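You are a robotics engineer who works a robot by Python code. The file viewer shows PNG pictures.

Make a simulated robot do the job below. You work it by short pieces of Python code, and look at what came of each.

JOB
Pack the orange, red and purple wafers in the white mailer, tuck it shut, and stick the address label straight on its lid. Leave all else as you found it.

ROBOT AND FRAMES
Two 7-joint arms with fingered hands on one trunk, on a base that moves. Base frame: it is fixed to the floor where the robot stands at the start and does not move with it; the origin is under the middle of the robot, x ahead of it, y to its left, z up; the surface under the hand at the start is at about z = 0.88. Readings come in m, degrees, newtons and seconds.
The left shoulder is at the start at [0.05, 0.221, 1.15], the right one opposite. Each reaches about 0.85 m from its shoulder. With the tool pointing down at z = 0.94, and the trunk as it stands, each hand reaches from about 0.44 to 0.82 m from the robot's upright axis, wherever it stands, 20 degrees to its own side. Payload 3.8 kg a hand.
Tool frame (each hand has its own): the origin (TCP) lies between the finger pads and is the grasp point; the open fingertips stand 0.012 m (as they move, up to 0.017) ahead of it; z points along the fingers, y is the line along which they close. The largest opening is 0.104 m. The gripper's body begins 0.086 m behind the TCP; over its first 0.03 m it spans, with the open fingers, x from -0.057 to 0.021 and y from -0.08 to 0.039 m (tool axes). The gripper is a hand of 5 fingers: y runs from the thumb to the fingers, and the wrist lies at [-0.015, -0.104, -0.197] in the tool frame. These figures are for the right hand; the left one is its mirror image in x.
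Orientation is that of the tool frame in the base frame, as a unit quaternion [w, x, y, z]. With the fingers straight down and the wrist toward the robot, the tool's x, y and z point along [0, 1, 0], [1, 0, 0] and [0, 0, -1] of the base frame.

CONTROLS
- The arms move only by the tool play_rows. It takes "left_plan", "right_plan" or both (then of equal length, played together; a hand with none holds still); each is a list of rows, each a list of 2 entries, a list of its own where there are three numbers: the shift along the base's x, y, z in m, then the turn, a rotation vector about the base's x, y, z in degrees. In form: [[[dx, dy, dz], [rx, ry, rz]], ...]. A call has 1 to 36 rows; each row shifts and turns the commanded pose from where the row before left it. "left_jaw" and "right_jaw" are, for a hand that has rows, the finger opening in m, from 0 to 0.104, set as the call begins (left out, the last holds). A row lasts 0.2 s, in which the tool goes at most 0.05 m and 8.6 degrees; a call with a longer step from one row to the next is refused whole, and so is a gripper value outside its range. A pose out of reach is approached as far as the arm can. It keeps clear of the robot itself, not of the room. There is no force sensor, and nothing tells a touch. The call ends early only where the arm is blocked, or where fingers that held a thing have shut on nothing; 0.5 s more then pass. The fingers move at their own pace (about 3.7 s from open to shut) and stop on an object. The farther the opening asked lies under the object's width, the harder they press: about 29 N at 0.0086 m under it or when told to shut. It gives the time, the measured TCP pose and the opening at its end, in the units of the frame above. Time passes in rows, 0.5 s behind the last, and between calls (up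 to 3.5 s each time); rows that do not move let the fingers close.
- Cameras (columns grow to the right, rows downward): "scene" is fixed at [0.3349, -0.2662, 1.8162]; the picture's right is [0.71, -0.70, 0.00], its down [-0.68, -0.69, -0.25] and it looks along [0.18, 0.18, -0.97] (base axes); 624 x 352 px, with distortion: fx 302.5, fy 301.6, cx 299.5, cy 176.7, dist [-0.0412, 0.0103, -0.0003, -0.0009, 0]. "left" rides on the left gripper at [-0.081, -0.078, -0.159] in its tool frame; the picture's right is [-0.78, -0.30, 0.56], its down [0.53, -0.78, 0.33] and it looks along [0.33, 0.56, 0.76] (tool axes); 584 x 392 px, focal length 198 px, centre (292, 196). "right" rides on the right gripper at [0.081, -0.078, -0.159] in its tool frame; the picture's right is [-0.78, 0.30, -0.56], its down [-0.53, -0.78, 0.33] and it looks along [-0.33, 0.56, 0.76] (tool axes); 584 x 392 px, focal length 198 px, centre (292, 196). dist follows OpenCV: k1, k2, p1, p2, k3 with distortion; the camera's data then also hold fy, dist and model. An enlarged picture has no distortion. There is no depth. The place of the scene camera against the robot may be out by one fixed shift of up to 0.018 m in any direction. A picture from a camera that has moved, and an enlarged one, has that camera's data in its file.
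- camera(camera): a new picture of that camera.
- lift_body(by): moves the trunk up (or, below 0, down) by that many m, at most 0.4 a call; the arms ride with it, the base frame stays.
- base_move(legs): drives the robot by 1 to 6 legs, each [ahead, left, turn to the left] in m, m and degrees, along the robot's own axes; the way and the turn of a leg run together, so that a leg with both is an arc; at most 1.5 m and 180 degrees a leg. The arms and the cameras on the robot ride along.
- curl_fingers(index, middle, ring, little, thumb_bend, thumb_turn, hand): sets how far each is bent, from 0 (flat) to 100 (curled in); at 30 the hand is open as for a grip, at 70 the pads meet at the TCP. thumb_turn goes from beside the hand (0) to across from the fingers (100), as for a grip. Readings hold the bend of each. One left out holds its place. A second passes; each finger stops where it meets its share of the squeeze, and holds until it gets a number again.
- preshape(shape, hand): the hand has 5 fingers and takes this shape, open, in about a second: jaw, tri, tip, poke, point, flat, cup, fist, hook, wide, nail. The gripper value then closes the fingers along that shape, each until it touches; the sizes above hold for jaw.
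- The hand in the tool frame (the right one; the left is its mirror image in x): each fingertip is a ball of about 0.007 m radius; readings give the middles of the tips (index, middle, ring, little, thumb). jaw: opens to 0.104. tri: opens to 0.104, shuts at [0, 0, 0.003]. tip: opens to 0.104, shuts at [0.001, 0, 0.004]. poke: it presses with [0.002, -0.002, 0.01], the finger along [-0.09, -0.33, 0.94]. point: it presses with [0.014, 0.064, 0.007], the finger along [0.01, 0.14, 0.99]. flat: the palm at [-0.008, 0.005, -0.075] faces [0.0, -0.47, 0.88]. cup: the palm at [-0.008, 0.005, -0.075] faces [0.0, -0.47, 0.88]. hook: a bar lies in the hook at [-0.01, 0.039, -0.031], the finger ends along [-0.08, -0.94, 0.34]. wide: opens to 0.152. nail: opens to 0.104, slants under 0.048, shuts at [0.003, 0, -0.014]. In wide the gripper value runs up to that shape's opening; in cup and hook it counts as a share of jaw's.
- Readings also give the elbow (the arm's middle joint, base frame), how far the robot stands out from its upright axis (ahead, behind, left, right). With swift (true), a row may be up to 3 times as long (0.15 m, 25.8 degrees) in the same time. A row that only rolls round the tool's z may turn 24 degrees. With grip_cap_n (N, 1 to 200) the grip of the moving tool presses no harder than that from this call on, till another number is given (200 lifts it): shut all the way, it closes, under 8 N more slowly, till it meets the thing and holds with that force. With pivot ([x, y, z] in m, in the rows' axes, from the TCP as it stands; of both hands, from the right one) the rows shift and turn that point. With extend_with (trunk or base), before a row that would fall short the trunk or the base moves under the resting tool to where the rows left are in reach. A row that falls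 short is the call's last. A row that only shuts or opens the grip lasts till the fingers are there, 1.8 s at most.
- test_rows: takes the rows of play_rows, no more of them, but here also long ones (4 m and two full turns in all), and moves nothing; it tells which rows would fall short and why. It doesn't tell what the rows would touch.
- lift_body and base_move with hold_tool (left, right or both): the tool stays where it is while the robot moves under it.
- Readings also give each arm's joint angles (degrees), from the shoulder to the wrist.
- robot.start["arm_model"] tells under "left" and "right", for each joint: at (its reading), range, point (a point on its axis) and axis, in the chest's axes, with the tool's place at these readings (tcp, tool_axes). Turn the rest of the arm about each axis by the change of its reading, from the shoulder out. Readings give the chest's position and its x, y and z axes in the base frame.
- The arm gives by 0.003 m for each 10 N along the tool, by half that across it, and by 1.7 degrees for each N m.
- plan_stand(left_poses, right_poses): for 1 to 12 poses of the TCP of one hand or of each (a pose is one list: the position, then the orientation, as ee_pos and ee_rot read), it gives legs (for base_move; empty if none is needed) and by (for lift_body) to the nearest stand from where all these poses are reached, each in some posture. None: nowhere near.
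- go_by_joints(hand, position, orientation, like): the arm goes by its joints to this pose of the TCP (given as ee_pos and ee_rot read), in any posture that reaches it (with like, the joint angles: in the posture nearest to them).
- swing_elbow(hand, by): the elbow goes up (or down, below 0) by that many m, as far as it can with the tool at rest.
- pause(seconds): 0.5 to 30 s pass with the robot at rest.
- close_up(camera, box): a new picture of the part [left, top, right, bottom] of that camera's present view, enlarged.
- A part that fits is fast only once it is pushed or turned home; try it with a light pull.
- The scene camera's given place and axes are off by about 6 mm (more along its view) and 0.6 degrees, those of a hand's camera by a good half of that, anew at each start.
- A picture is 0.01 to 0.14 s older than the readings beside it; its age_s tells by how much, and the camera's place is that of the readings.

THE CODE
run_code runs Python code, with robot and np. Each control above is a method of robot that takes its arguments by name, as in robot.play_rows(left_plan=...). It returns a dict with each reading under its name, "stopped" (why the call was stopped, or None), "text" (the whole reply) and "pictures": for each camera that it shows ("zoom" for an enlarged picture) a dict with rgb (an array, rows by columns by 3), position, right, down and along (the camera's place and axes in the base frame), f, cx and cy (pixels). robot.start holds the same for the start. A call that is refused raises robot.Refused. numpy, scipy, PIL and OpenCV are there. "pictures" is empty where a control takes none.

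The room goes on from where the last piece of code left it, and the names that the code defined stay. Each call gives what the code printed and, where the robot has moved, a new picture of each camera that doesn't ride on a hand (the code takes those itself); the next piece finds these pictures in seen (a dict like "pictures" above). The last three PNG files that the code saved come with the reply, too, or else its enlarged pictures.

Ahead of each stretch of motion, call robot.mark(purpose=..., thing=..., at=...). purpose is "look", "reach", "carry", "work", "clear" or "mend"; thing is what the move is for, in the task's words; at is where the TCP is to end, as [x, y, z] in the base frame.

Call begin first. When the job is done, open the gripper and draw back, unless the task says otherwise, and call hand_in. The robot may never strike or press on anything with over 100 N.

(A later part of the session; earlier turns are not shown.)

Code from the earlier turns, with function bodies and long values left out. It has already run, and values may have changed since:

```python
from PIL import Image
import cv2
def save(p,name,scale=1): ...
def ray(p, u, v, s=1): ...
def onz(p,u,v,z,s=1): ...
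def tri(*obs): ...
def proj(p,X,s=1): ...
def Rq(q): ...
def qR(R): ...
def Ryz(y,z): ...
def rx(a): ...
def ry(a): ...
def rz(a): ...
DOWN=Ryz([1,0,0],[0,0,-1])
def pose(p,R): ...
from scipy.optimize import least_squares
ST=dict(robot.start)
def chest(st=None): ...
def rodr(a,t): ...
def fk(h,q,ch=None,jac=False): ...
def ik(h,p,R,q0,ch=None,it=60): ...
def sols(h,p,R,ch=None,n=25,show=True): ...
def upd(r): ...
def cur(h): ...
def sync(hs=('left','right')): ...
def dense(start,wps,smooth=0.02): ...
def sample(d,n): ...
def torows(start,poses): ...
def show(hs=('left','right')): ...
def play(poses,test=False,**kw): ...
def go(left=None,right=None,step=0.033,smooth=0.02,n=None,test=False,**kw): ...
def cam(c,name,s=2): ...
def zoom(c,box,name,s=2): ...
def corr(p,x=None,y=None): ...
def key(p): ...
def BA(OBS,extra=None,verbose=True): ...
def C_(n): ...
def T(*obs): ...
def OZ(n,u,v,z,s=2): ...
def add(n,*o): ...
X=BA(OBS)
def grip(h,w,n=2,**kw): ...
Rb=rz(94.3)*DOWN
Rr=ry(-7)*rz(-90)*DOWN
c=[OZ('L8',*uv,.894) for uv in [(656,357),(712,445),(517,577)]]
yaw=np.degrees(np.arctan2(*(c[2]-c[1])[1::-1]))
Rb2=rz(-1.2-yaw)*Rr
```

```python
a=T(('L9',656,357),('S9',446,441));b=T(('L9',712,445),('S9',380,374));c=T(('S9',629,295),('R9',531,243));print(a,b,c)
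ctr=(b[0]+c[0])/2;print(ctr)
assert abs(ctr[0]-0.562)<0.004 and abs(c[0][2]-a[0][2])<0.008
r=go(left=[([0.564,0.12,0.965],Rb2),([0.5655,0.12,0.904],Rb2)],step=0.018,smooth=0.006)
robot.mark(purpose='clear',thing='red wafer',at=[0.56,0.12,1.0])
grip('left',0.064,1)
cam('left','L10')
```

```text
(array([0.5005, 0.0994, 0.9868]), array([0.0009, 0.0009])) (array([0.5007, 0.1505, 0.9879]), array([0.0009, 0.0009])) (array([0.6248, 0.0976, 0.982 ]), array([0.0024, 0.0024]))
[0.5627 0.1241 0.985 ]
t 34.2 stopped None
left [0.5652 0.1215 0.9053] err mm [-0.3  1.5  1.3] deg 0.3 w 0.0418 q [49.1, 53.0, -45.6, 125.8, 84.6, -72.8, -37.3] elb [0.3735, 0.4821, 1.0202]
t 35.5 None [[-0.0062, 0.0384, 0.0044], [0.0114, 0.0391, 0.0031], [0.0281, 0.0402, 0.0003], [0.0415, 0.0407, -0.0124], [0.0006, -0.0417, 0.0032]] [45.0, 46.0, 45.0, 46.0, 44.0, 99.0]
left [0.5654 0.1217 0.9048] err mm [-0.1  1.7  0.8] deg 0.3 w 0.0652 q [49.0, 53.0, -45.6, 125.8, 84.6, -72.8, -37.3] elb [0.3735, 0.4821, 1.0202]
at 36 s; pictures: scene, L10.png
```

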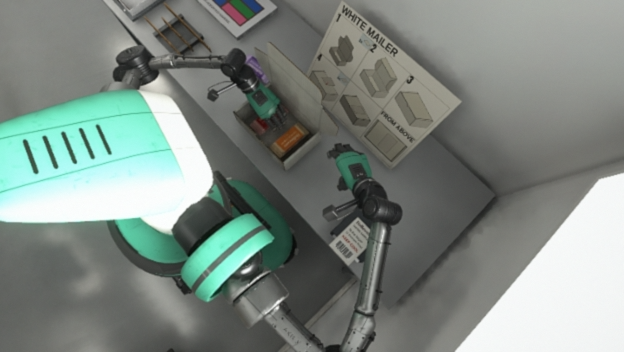

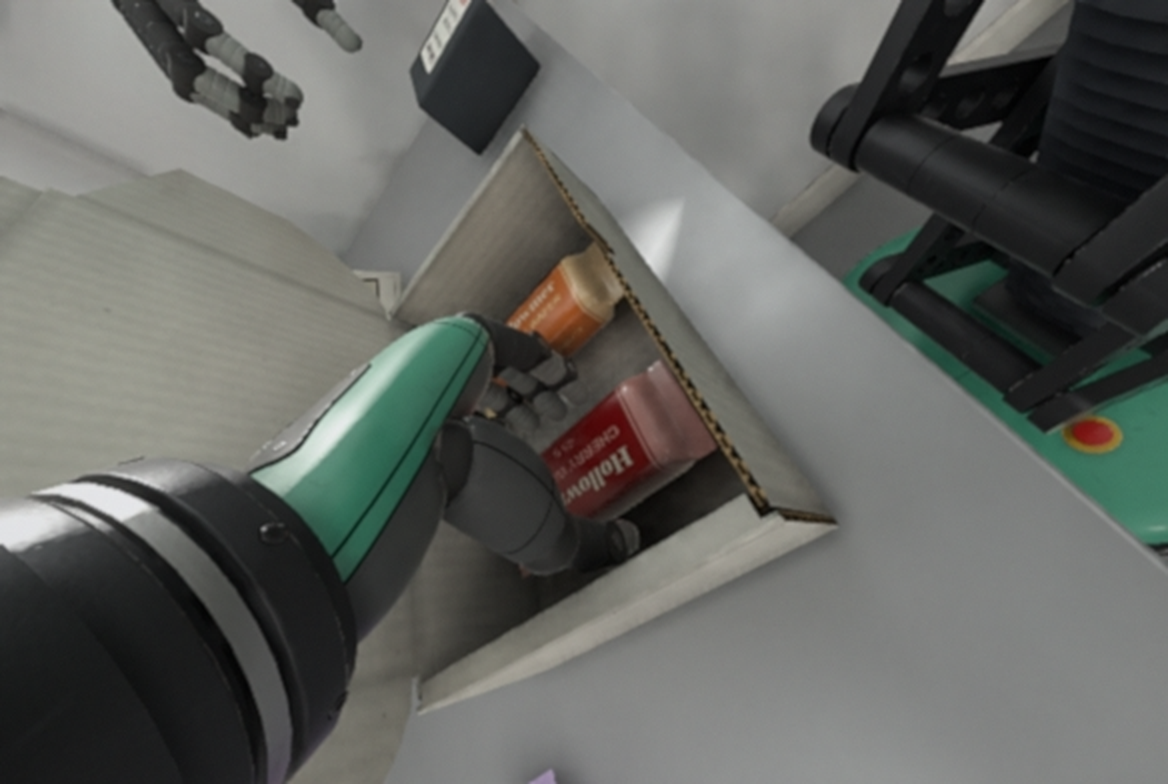

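```python
Rp=rz(3)*DOWN
r=go(left=[([0.562,0.12,0.985],Rb2)],step=0.04)
robot.mark(purpose='reach',thing='purple wafer',at=[0.671,0.289,0.898])
r=go(left=[([0.555,0.20,1.01],rz(-70)*DOWN),([0.575,0.305,1.0],rz(-25)*DOWN),([0.668,0.305,0.975],Rp),([0.671,0.292,0.94],Rp)],left_jaw=0.08,smooth=0.015)
cam('left','L11');zoom('scene',[200,20,350,180],'S11')
```

```text
t 37.1 stopped None
left [0.5607 0.1208 0.9841] err mm [-1.3  0.8 -0.9] deg 0.3 w 0.0655 q [58.2, 50.9, -40.5, 127.1, 92.3, -81.5, -30.5] elb [0.3993, 0.4753, 1.0385]
t 41.0 stopped None
left [0.6696 0.2926 0.9391] err mm [-1.4  0.6 -0.9] deg 0.4 w 0.0817 q [43.3, 64.7, -32.0, 125.7, 48.4, -82.1, 48.8] elb [0.3331, 0.5177, 1.0501]
at 41 s; pictures: scene, L11.png, S11.png
```

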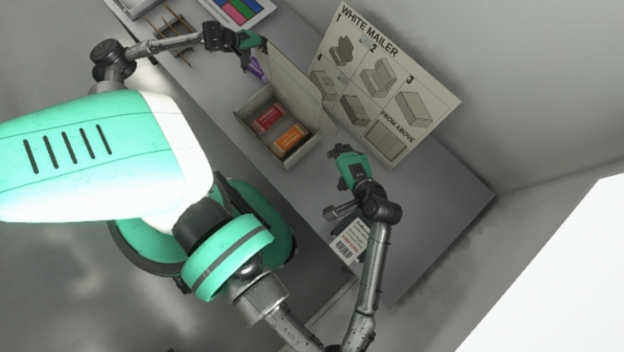

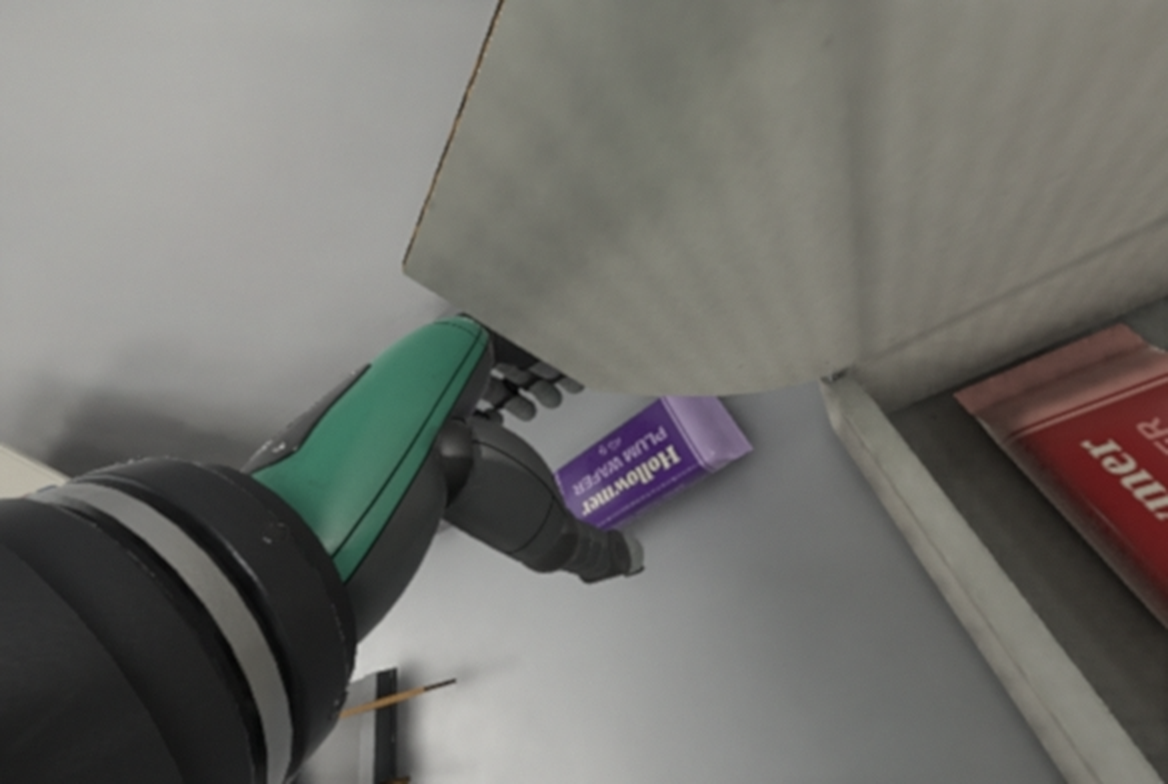

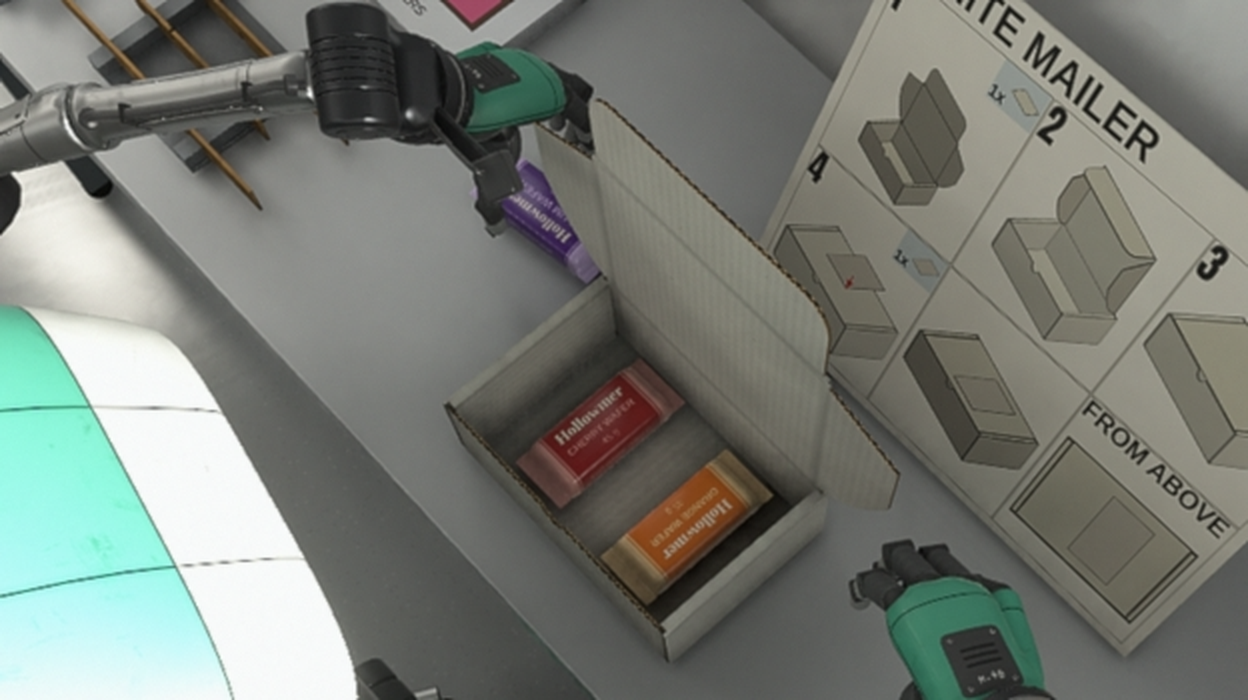

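```python
print(OZ('L11',752,447,.895))
r=go(left=[([0.672,0.289,0.899],Rp)],step=0.02)
grip('left',0.0,1,grip_cap_n=8)
cam('left','L12')
go(left=[([0.665,0.305,0.935],Rp),([0.575,0.305,0.95],Rp),([0.555,0.28,1.0],Rp),([0.565,0.07,0.995],rz(-6)*DOWN),([0.57,0.069,0.925],rz(-6)*DOWN)],test=True)
```

```text
[0.6547 0.2258 0.895 ]
t 42.2 stopped None
left [0.6708 0.2896 0.8987] err mm [-1.2  0.6 -0.3] deg 0.3 w 0.0817 q [38.9, 64.0, -34.5, 124.6, 43.2, -77.5, 50.1] elb [0.3231, 0.5171, 1.0386]
t 44.7 None [[-0.0059, 0.0255, 0.0041], [0.011, 0.0231, 0.0042], [0.0275, 0.0206, 0.0002], [0.0427, 0.0433, -0.0118], [-0.0011, -0.0365, 0.0031]] [56.0, 57.0, 60.0, 44.0, 50.0, 100.0]
left [0.6715 0.2891 0.8997] err mm [-0.5  0.1  0.7] deg 0.1 w 0.0423 q [39.0, 64.0, -34.4, 124.6, 43.3, -77.5, 50.1] elb [0.3231, 0.5171, 1.0386]
TEST left hand would fall short: row 6, 7, 8 (row 6: joint 4 at its end (1 is at the shoulder); short by 0.029 m and 0.0 degrees; another posture of the arm reaches the last pose; with extend_with the robot looks for a place from which the rows are in reach)
left fingertips at the last pose, as now bent (base frame): [[0.593, 0.061, 0.921], [0.593, 0.078, 0.921], [0.593, 0.095, 0.925], [0.616, 0.108, 0.937], [0.533, 0.073, 0.922]]
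at 45 s; pictures: scene, L12.png
```

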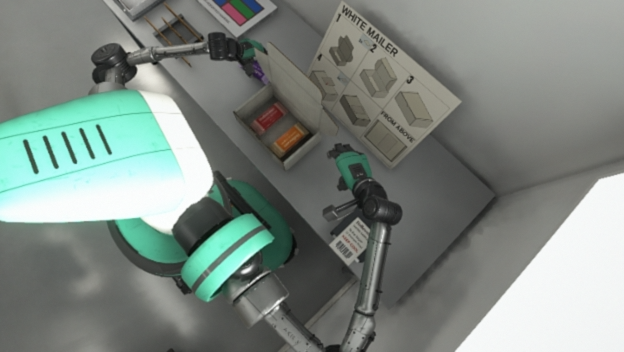

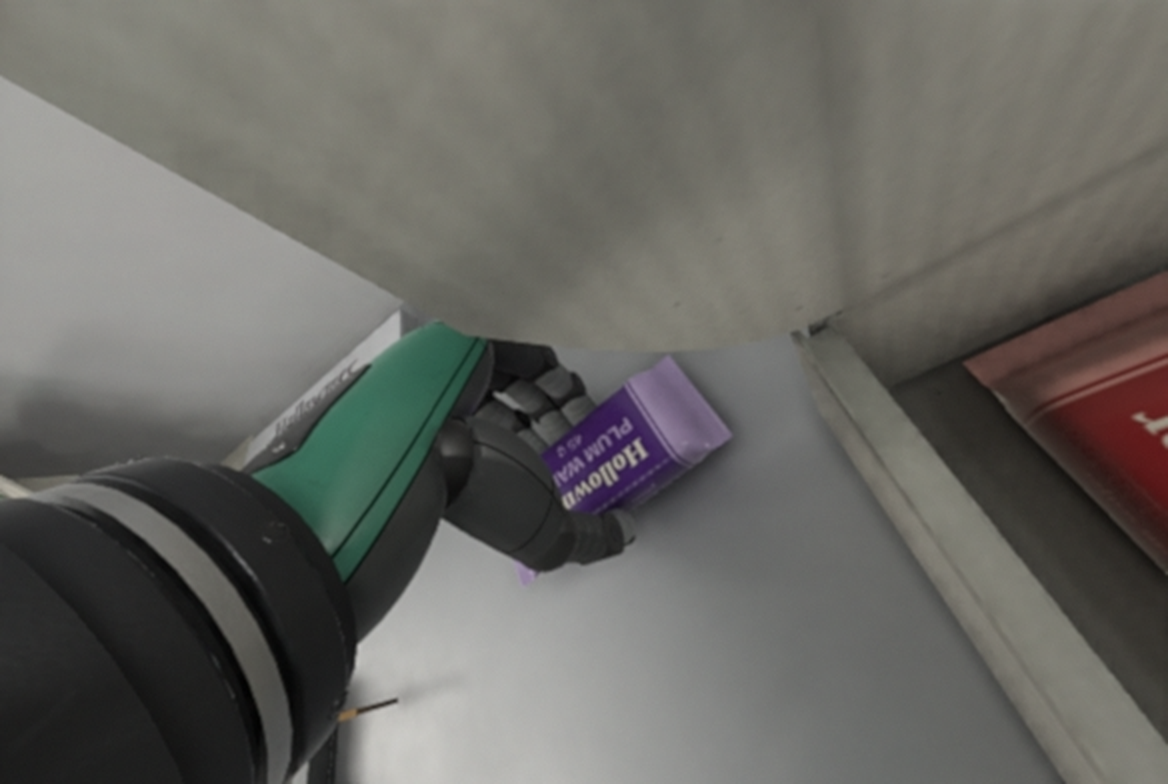

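```python
c=[OZ('L12',*uv,.895) for uv in [(668,356),(734,435),(524,585)]];print(c)
yaw=np.degrees(np.arctan2(*(c[2]-c[1])[1::-1]));ctr=(c[0]+c[2])/2;print(yaw,ctr)
p,R=cur('left');offP=R.inv().apply(ctr-p);print(offP)
Rp2=rz(88.8-yaw)*Rp
tp=np.array([0.570,0.073,0.895+0.025])-Rp2.apply(offP);print(tp)
robot.mark(purpose='carry',thing='purple wafer',at=[float(v) for v in tp])
r=go(left=[([0.668,0.30,0.945],Rp)])
r=upd(robot.base_move(legs=[[-0.14,0.03,0]]));sync();show();print(r['stopped'],ST['robot x, y, heading'])
r=go(left=[([0.535,0.30,1.0],Rp),([0.555,0.15,1.0],Rp2),([tp[0]-0.005,tp[1],0.985],Rp2)],smooth=0.012)
cam('left','L13');cam('right','R13');zoom('scene',[200,20,350,180],'S13')
```

```text
[array([0.7013, 0.2324, 0.895 ]), array([0.6513, 0.2227, 0.895 ]), array([0.6305, 0.345 , 0.895 ])]
99.6627145245227 [0.6659 0.2887 0.895 ]
[-0.0001 -0.0056  0.0047]
[0.5756 0.0723 0.9247]
t 45.9 stopped None
left [0.6672 0.3014 0.9444] err mm [-0.8  1.4 -0.6] deg 0.1 w 0.0418 q [42.4, 66.5, -30.2, 126.1, 50.2, -81.6, 48.1] elb [0.3268, 0.5222, 1.0554]
left [0.5276 0.3308 0.9445] err mm [0. 0. 0.] deg 0.0 w 0.0426 q [42.4, 66.5, -30.2, 126.1, 50.2, -81.6, 48.1] elb [0.1858, 0.5502, 1.0585]
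right [ 0.4204 -0.1417  1.0378] err mm [0. 0. 0.] deg 0.0 w 0.069 q [63.5, 96.3, -46.5, 128.3, 130.1, -54.1, -33.3] elb [0.0906, -0.4428, 1.1726]
None [0.0416, 0.0711, -0.3]
t 50.6 stopped None
left [0.5702 0.0722 0.9842] err mm [-0.4 -0.1 -0.8] deg 0.3 w 0.0426 q [70.1, 20.1, -54.4, 105.4, 35.2, -98.8, 52.3] elb [0.3495, 0.3723, 1.0362]
at 51 s; pictures: scene, L13.png, R13.png, S13.png
```

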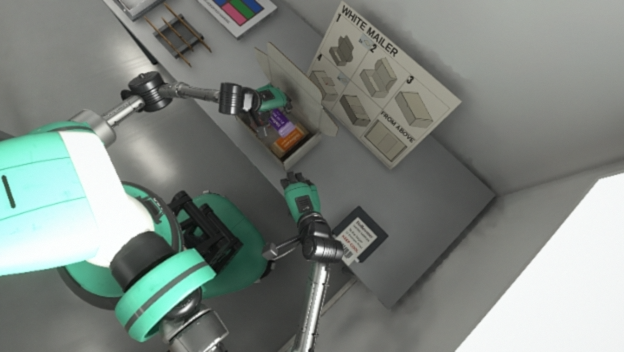

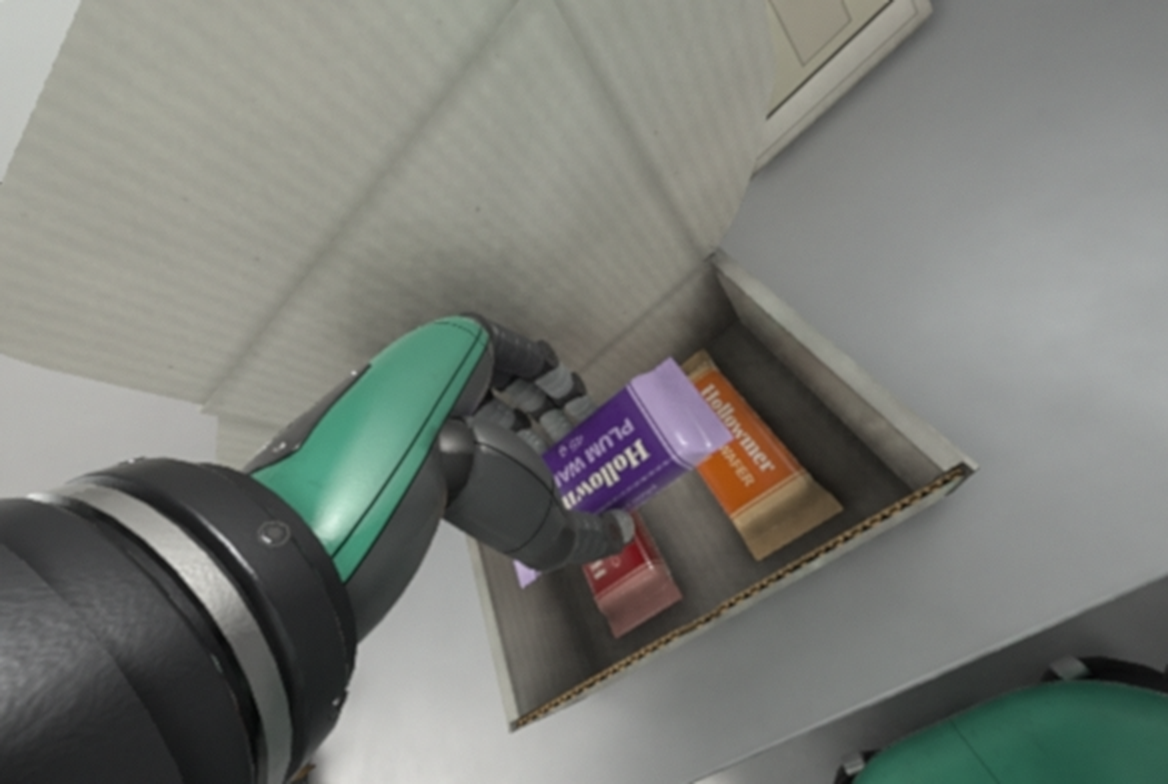

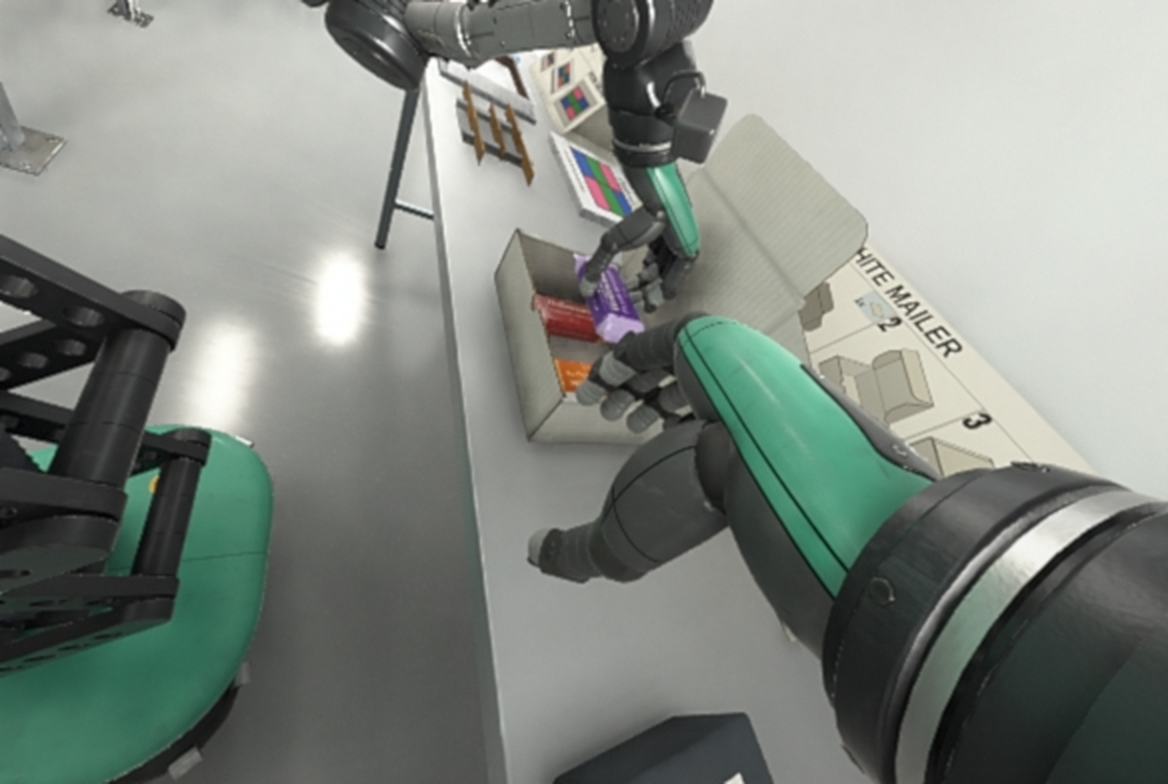

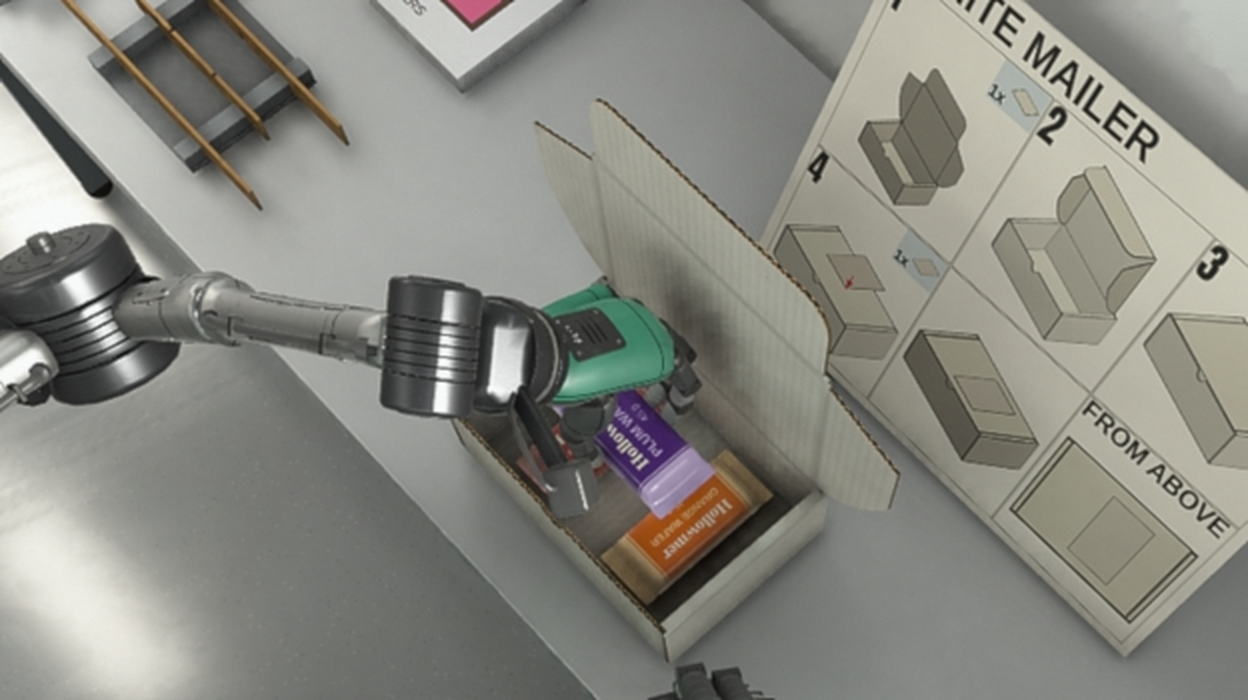

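```python
r=go(left=[([0.573,0.0723,0.9255],Rp2)],step=0.018)
robot.mark(purpose='clear',thing='purple wafer',at=[0.57,0.072,1.0])
grip('left',0.066,1)
cam('left','L14');zoom('right',[220,40,440,240],'R14')
```

```text
t 52.0 stopped None
left [0.5735 0.0722 0.9296] err mm [ 0.5 -0.1  4.1] deg 0.6 w 0.0424 q [64.2, 21.9, -57.4, 105.2, 30.4, -92.4, 53.2] elb [0.3342, 0.3787, 1.0077]
t 53.5 None [[-0.0065, 0.0402, 0.0039], [0.0112, 0.0402, 0.0042], [0.028, 0.0412, -0.0001], [0.0439, 0.0473, -0.0144], [-0.0007, -0.0419, 0.0036]] [45.0, 45.0, 45.0, 41.0, 43.0, 99.0]
left [0.5732 0.0731 0.9254] err mm [ 0.2  0.8 -0.1] deg 0.2 w 0.0683 q [64.1, 21.9, -57.6, 105.0, 30.3, -92.3, 53.2] elb [0.3343, 0.3768, 1.0058]
at 54 s; pictures: scene, L14.png, R14.png
```

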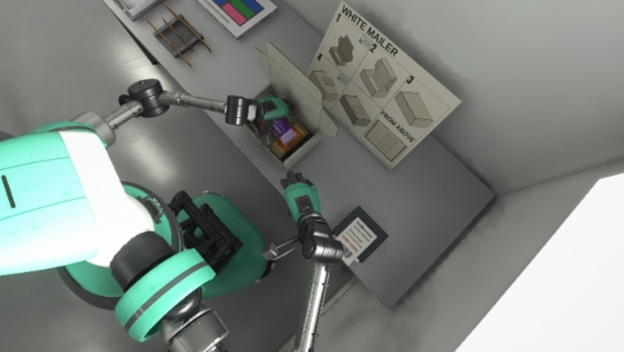

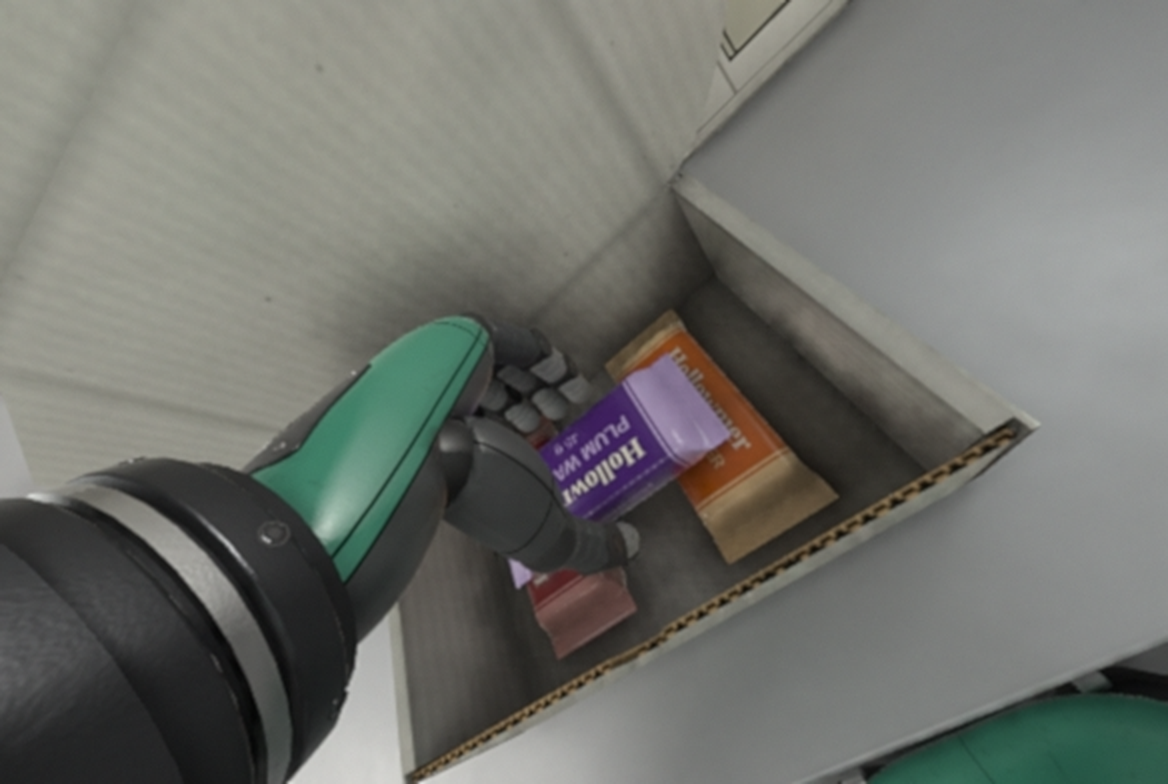

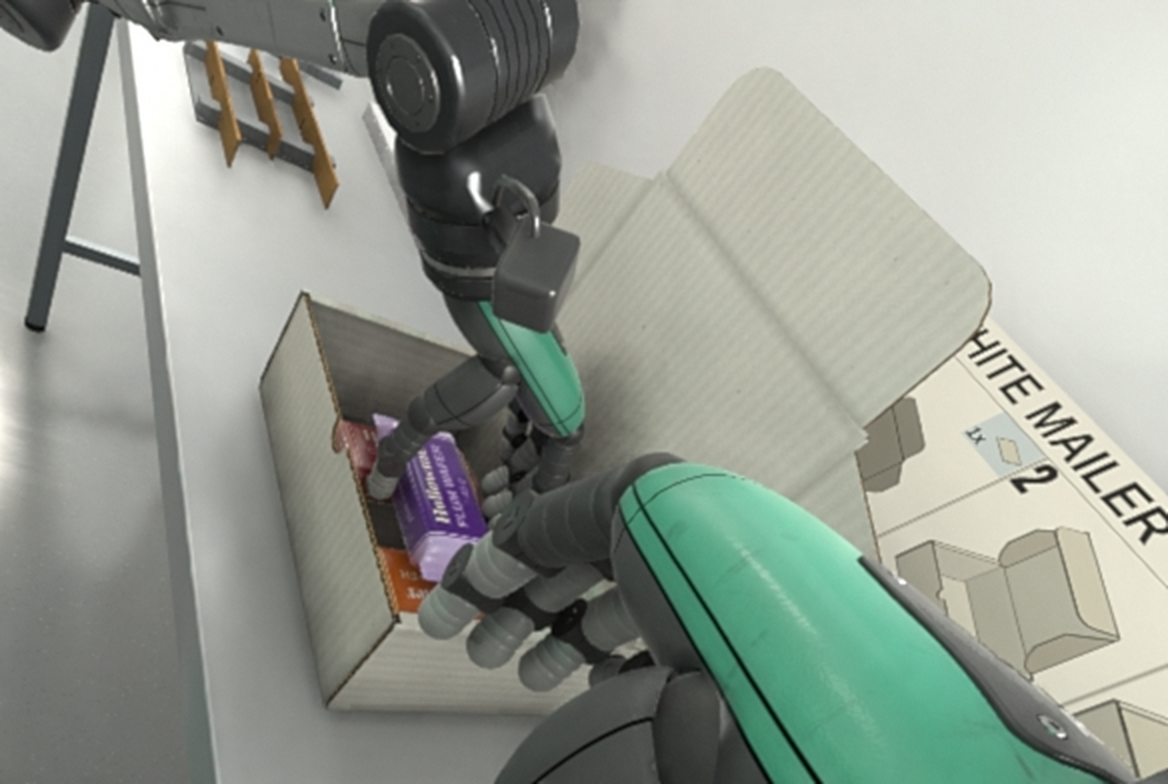

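```python
H=np.array([0.6425,0.0712,0.956]);BY=-1.2
def B(x,y,z): return H+rz(BY).apply([x,y,z])
def Bi(p): return rz(BY).inv().apply(np.array(p)-H)
for k in ['FRt','FLt','BRt','BLt','wRt','wRl','wLt','lidR','lidL','FLti','BRti']: print(k,Bi(X[k]))
Rw=rz(BY)*Ryz([1,0,0],[0,np.cos(np.radians(22)),-np.sin(np.radians(22))])
IDX={'right':np.array([0.006,0.058,0.003]),'left':np.array([-0.006,0.058,0.003])}
def at(p,R,off): return (np.array(p)-R.apply(off),R)
def wingpt(th,sgn,r=0.05,h=0.078,d=0.009):
    t=np.radians(th);return B(-r*np.sin(t)+d*np.cos(t),sgn*(0.104+r*np.cos(t)+d*np.sin(t)),h)
wp=[at(B(0.0,-0.225,0.085),Rw,IDX['right']),at(B(0.022,-0.20,0.078),Rw,IDX['right']),at(B(0.018,-0.154,0.078),Rw,IDX['right'])]
arc=[at(wingpt(t,-1),Rw,IDX['right']) for t in range(0,131,10)]
go(right=wp+arc,left=[([0.573,0.085,1.02],Rp2)],test=True,smooth=0.004)
robot.mark(purpose='reach',thing="mailer's right wing",at=[float(v) for v in wp[-1][0]])
r=go(right=wp,left=[([0.571,0.073,0.97],Rp2),([0.573,0.085,1.02],rz(-3)*DOWN)],smooth=0.008,right_jaw=0.104)
cam('left','L15');cam('right','R15');zoom('scene',[200,20,380,200],'S15')
```

```text
FRt [-0.154  -0.1184 -0.0003]
FLt [-0.1538  0.1186  0.0005]
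BRt [-0.0018 -0.1199  0.0009]
BLt [-0.001   0.1208  0.0018]
wRt [ 0.0001 -0.1704  0.1186]
wRl [-0.0009 -0.17    0.0649]
wLt [-0.0002  0.1703  0.1196]
lidR [-0.0003 -0.1061  0.1493]
lidL [-0.0003  0.1061  0.1492]
FLti [-0.1502  0.1123  0.0017]
BRti [-0.0037 -0.1108 -0.0001]
TEST every row is in reach
left fingertips at the last pose, as now bent (base frame): [[0.611, 0.074, 1.017], [0.614, 0.091, 1.017], [0.617, 0.108, 1.021], [0.625, 0.122, 1.035], [0.531, 0.092, 1.017]]
right fingertips at the last pose, as now bent (base frame): [[0.579, -0.005, 1.035], [0.579, -0.011, 1.02], [0.579, -0.02, 1.005], [0.58, -0.038, 0.996], [0.498, -0.006, 1.03]]
t 57.0 stopped None
left [0.573  0.0852 1.0185] err mm [-0.   0.2 -1.5] deg 0.4 w 0.068 q [73.2, 19.2, -51.9, 104.8, 35.9, -104.2, 54.6] elb [0.3565, 0.3648, 1.0487]
right [ 0.5999 -0.0855  1.0308] err mm [0.7 1.5 1.2] deg 0.3 w 0.1009 q [65.6, 71.4, -62.1, 105.4, 125.5, -24.7, 27.6] elb [0.1981, -0.4213, 1.0964]
at 57 s; pictures: scene, L15.png, R15.png, S15.png
```

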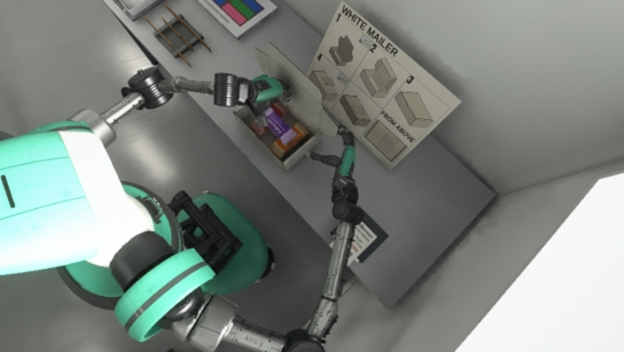

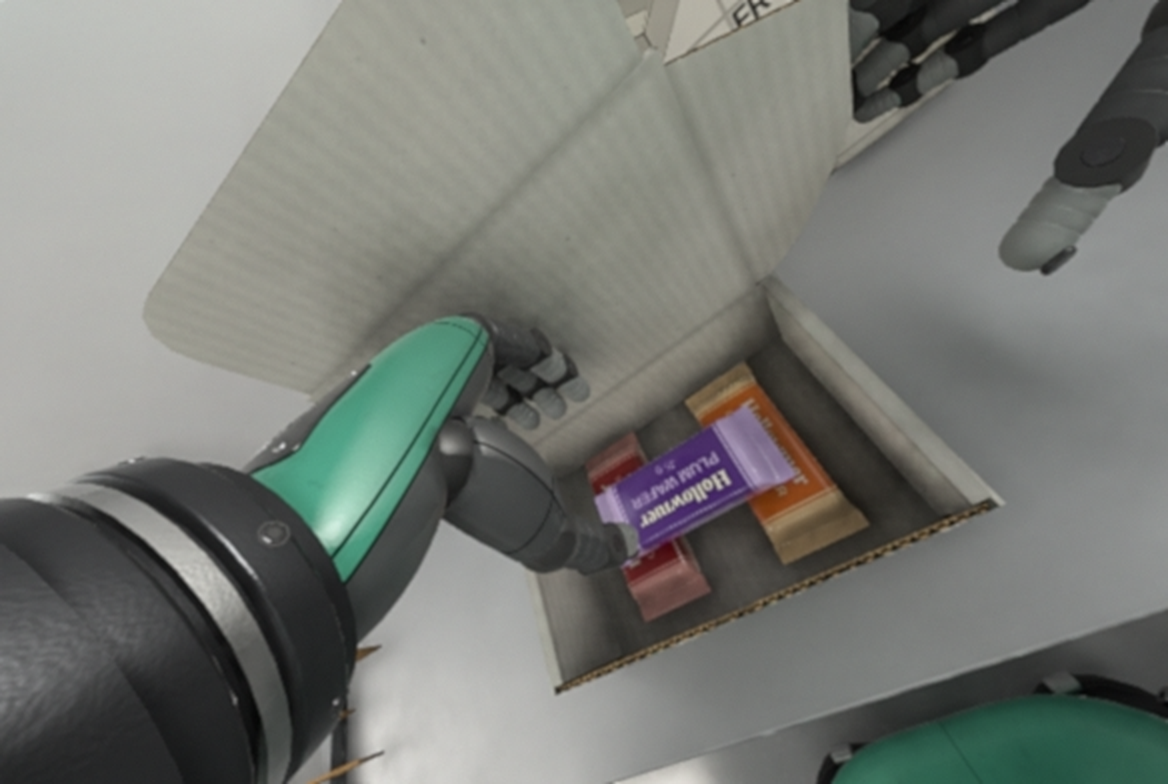

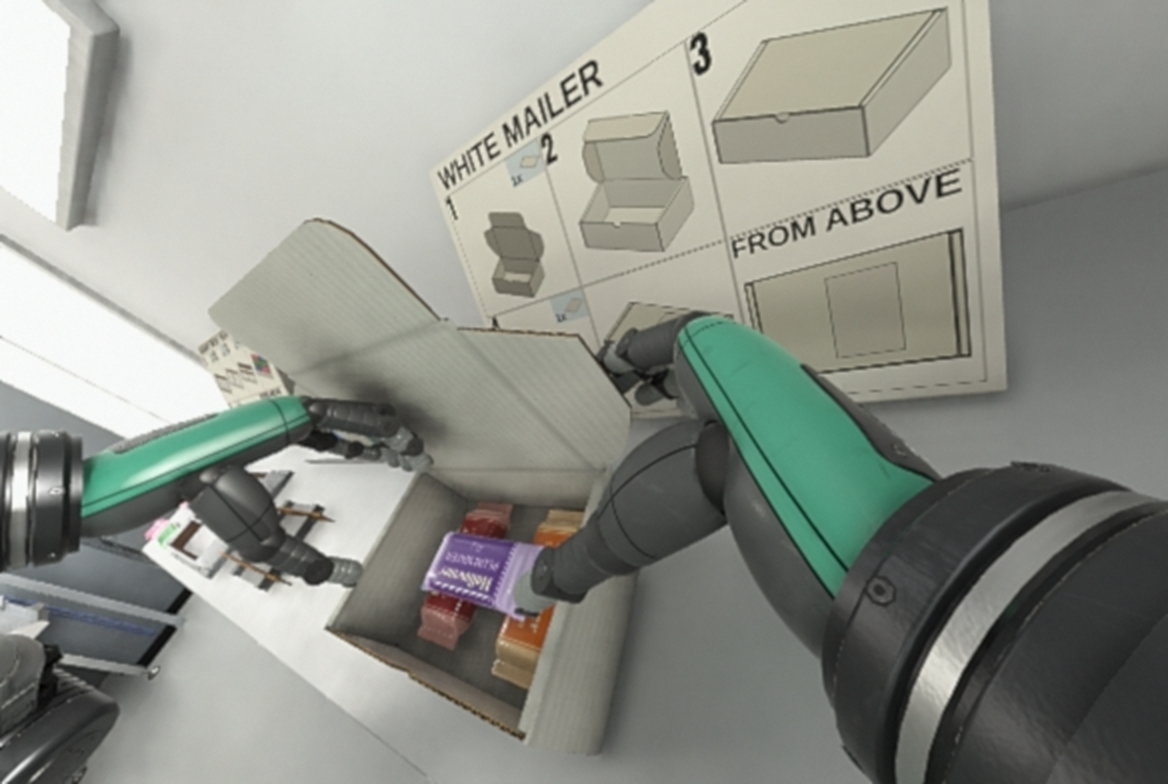

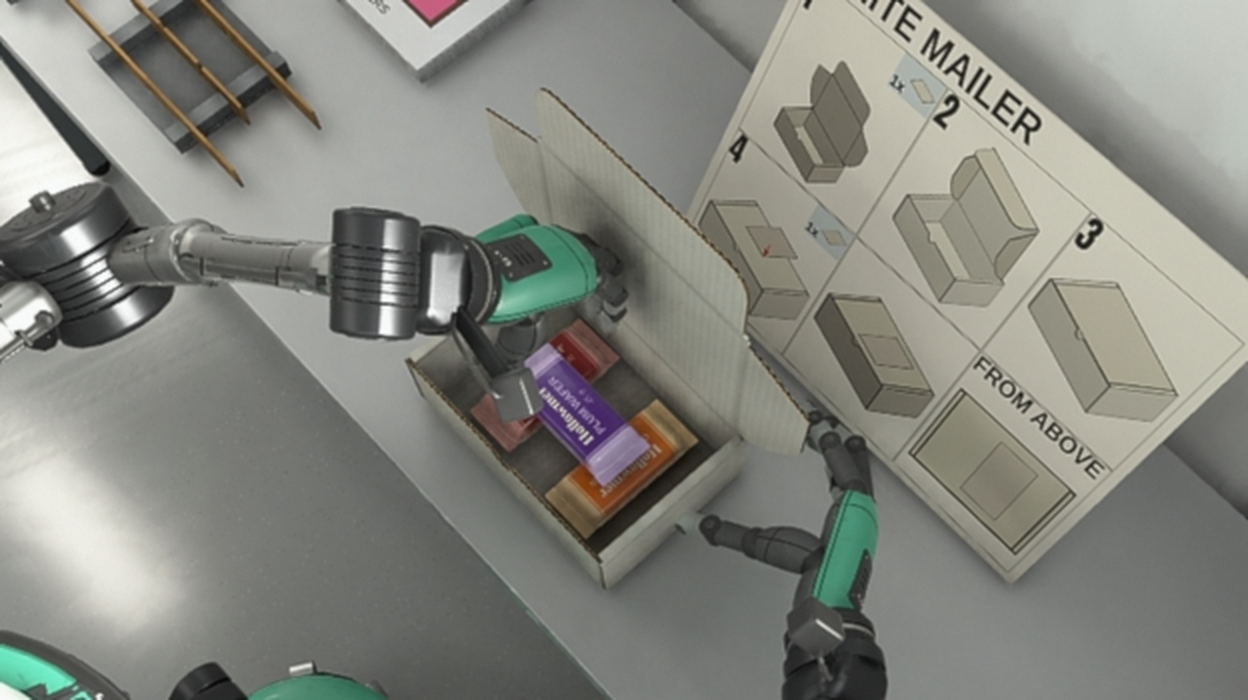

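```python
WING=[(0,0.004),(0.022,0.012),(0.045,0.034),(0.066,0.065),(0.066,0.119),(0,0.144)]
TUCK=[(-0.103,0),(-0.095,0.05),(-0.088,0.062),(-0.075,0.066),(0.075,0.066),(0.088,0.062),(0.095,0.05),(0.103,0)]
LL=0.148
def lidf(ph):
    t=np.radians(ph);u=np.array([-np.sin(t),0,np.cos(t)]);n=np.array([np.cos(t),0,np.sin(t)]);return u,n  # ph 0 upright, 90 shut; n outer normal
def model(ph,wr,wl,tk):
    u,n=lidf(ph);Y=np.array([0,1.,0]);L=[]
    L.append([(0,-.119,0),(-.154,-.119,0),(-.154,.119,0),(0,.119,0),(0,-.119,0)])
    L.append([(0,-.119,-.073),(-.154,-.119,-.073),(-.154,.119,-.073),(0,.119,-.073)])
    L.append([-.105*Y,-.105*Y+LL*u,.105*Y+LL*u,.105*Y])
    for s,a in((-1,wr),(1,wl)):
        d=s*Y*np.cos(np.radians(a))-n*np.sin(np.radians(a));L.append([s*.104*Y+r*d+h*u for r,h in WING])
    d,_=lidf(ph+tk);L.append([LL*u+y*Y+r*d for y,r in TUCK])
    return [np.array([B(*q) for q in l]) for l in L]
def over(name,*a,pts=None,s=2):
    p=C_(name);im=cv2.resize(p['rgb'],None,fx=s,fy=s,interpolation=cv2.INTER_CUBIC)
    for l in (model(*a) if a else []):
        if ((l-p['position'])@p['along']).min()>0.01: cv2.polylines(im,[(proj(p,l,s)*16).astype(np.int32)],False,(255,0,0),1,cv2.LINE_AA,4)
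    if pts is not None:
        for q in proj(p,np.array(pts),s): cv2.circle(im,tuple(int(v) for v in q),3,(0,0,255),-1)
    Image.fromarray(im).save(name+'.png')
robot.mark(purpose='work',thing="mailer's right wing",at=[float(v) for v in arc[-1][0]])
r=go(right=arc[:8],step=0.01,smooth=0.002)
cam('left','L16');cam('right','R16');zoom('scene',[220,35,360,175],'S16')
for n in ['L16','R16','S16']: over(n,0,70,0,0)
```

```text
t 59.5 stopped None
right [ 0.5376 -0.0605  1.032 ] err mm [-0.2  0.7  2.4] deg 0.2 w 0.1005 q [64.4, 80.3, -64.8, 121.1, 116.6, -16.5, 39.0] elb [0.1612, -0.4342, 1.1146]
at 60 s; pictures: scene, L16.png, R16.png, S16.png
```

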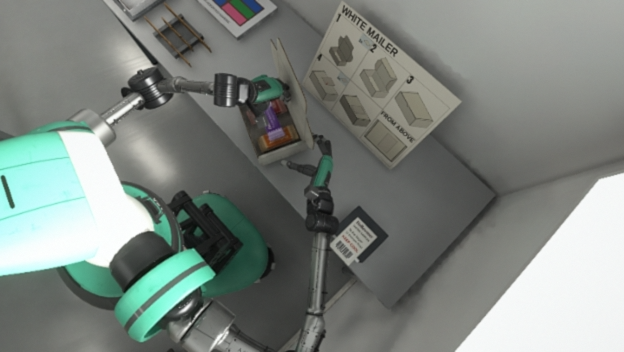

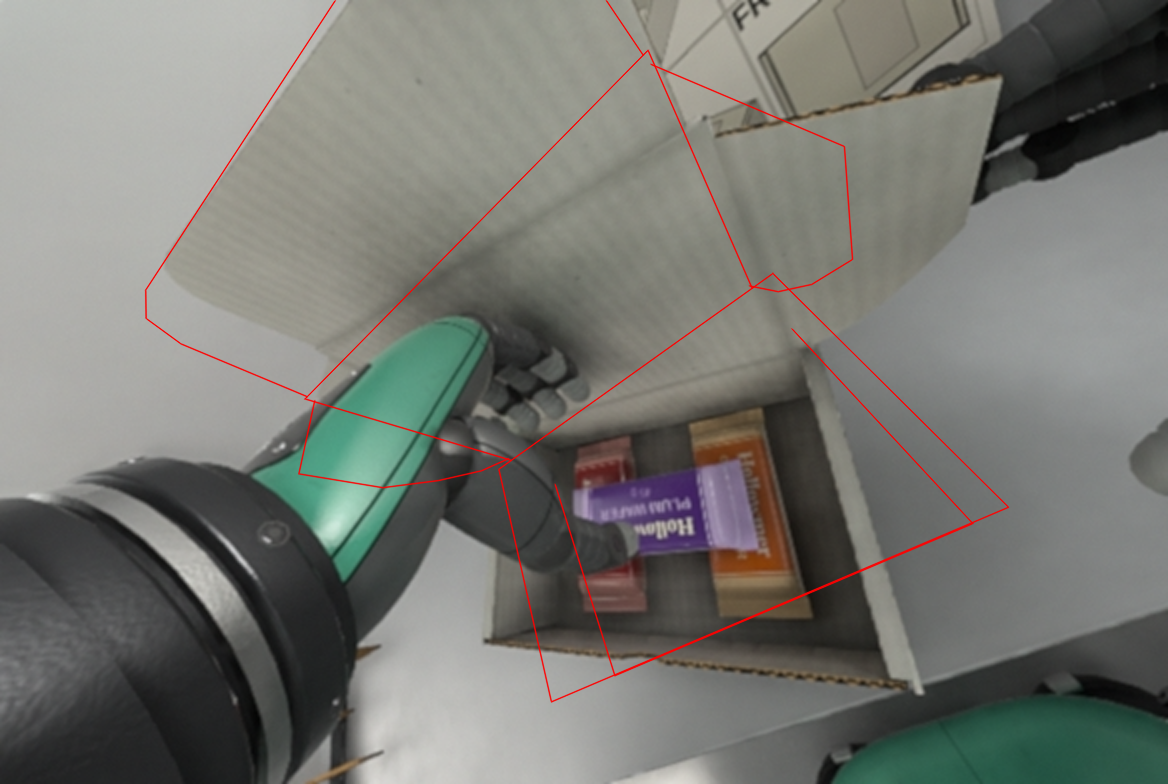

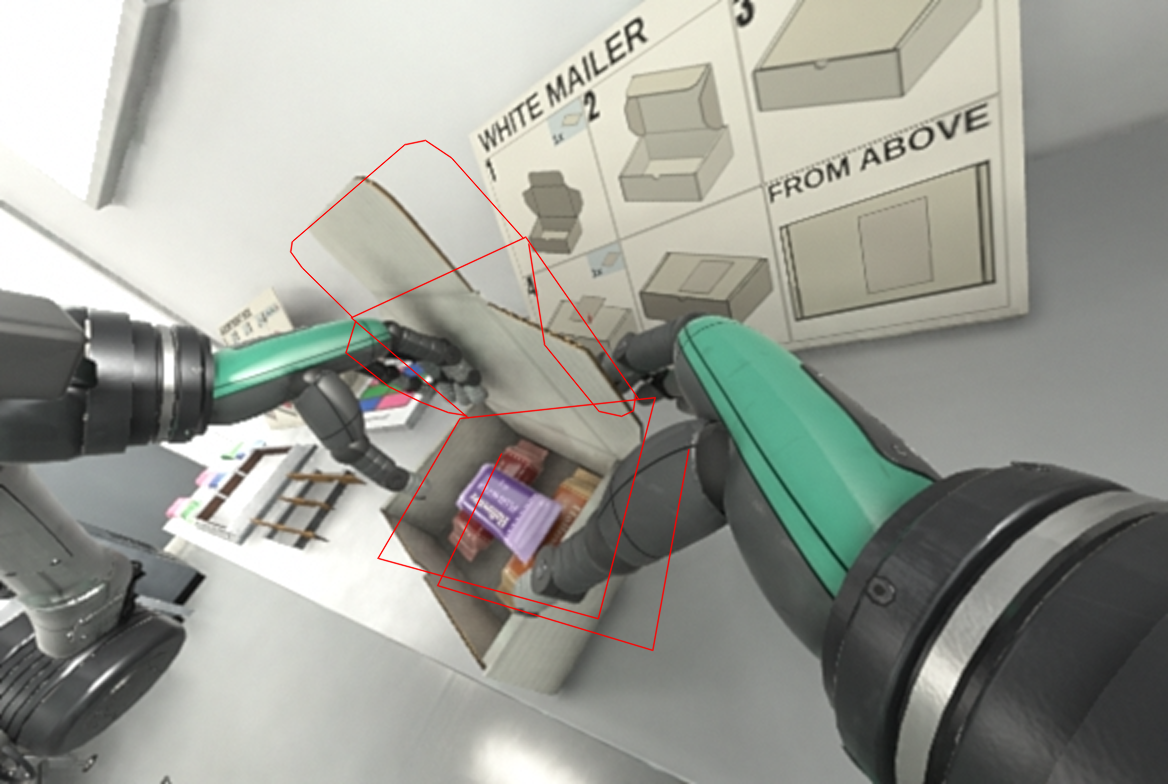

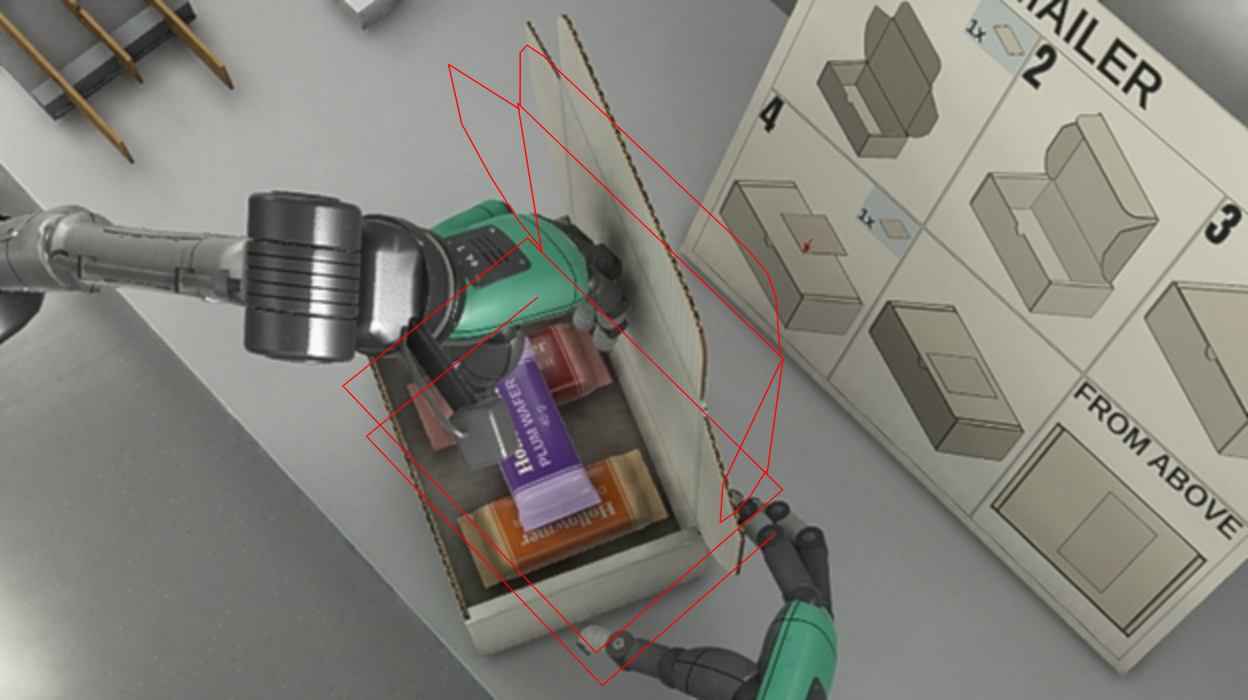

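```python
H0=H.copy();BY0=BY
STATE=dict(ph=0,wr=0,wl=0,tk=0)
def keypts(ph,wr,wl,tk):
    u,n=lidf(ph);Y=np.array([0,1.,0]);K=dict(FRt=(-.154,-.1185,0),FLt=(-.154,.1185,0),BRt=(-.001,-.119,0),BLt=(-.001,.119,0),FRb=(-.154,-.1185,-.072),FLb=(-.154,.1185,-.072),BRb=(0,-.119,-.072),BLb=(0,.119,-.072))
    K['lidR']=-.106*Y+.1492*u;K['lidL']=.106*Y+.1492*u
    for s,a,c in((-1,wr,'R'),(1,wl,'L')):
        d=s*Y*np.cos(np.radians(a))-n*np.sin(np.radians(a))
        K['w%st'%c]=s*.104*Y+.066*d+.119*u;K['w%sl'%c]=s*.104*Y+.066*d+.065*u
        K['t'+c]=LL*u+s*.078*Y+TL*lidf(ph+tk)[0]
    return K
TL=0.066
def fit(obs,free=('x','y','yaw','ph','wr','wl','tk'),init={}):
    global H,BY
    v0=dict(x=H[0]*1000,y=H[1]*1000,yaw=BY,**STATE);v0.update(init)
    def res(v,det=False):
        s=dict(v0);s.update(zip(free,v));K=keypts(s['ph'],s['wr'],s['wl'],s['tk']);out=[]
        W=lambda q:np.array([s['x']/1000,s['y']/1000,H[2]])+rz(s['yaw']).apply(q)
        for k,pn,u,w in obs:
            o,d=ray(C_(pn),u,w,2)
            if '-' in k:
                a,b=[W(K[j]) for j in k.split('-')];m=np.cross(b-a,d);m/=np.linalg.norm(m);out.append(m*((a-o)@m)*1000)
            else: out.append(np.cross(W(K[k])-o,d)*1000)
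        if det: return s,np.linalg.norm(out,axis=1).round(1)
        return np.r_[np.ravel(out),0.01*(v-[v0[k] for k in free])]
    s,e=res(least_squares(res,np.array([v0[k] for k in free],float),loss='soft_l1').x,True)
    H=np.array([s['x']/1000,s['y']/1000,H[2]]);BY=s['yaw'];STATE.update({k:s[k] for k in STATE});print({k:round(float(v),1) for k,v in s.items()},e)
def ov(*ns,**k):
    for n in ns: over(n,*STATE.values(),**k)
def tips(h): p,R=cur(h);return p+R.apply(np.array(ST[h+'_fingertips']))
fit([('FRt','L16',924,694),('FLt','L16',483,642),('lidR','L16',706,117),('wRt','L16',1001,77),('wRl','L16',964,229),('lidL','L16',315,347),('FRt','S16',468,625),('wLt','S16',528,22),('lidR','S16',703,404),('BRt','S16',699,538),('lidR','R16',474,292),('FLt','R16',381,511)])
ov('L16','R16','S16');print([Bi(t) for t in tips('right')],[Bi(t) for t in tips('left')])
```

```text
{'x': 631.2, 'y': 72.2, 'yaw': -22.8, 'ph': -0.6, 'wr': 3.4, 'wl': 0.8, 'tk': 0.0} [1.7 3.3 1.6 0.8 1.  1.6 1.8 1.1 1.8 3.6 1.5 3.3]
[array([ 0.0075, -0.1341,  0.0802]), array([ 0.0203, -0.1371,  0.0648]), array([ 0.025 , -0.1463,  0.0503]), array([ 0.0298, -0.168 ,  0.0437]), array([-0.091 , -0.1794,  0.0754])] [array([-0.0189, -0.0031,  0.059 ]), array([-0.0249,  0.0135,  0.0586]), array([-0.0297,  0.0283,  0.0625]), array([-0.0359,  0.0414,  0.0732]), array([-0.0974, -0.0249,  0.0589])]
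at 60 s; pictures: L16.png, R16.png, S16.png
```

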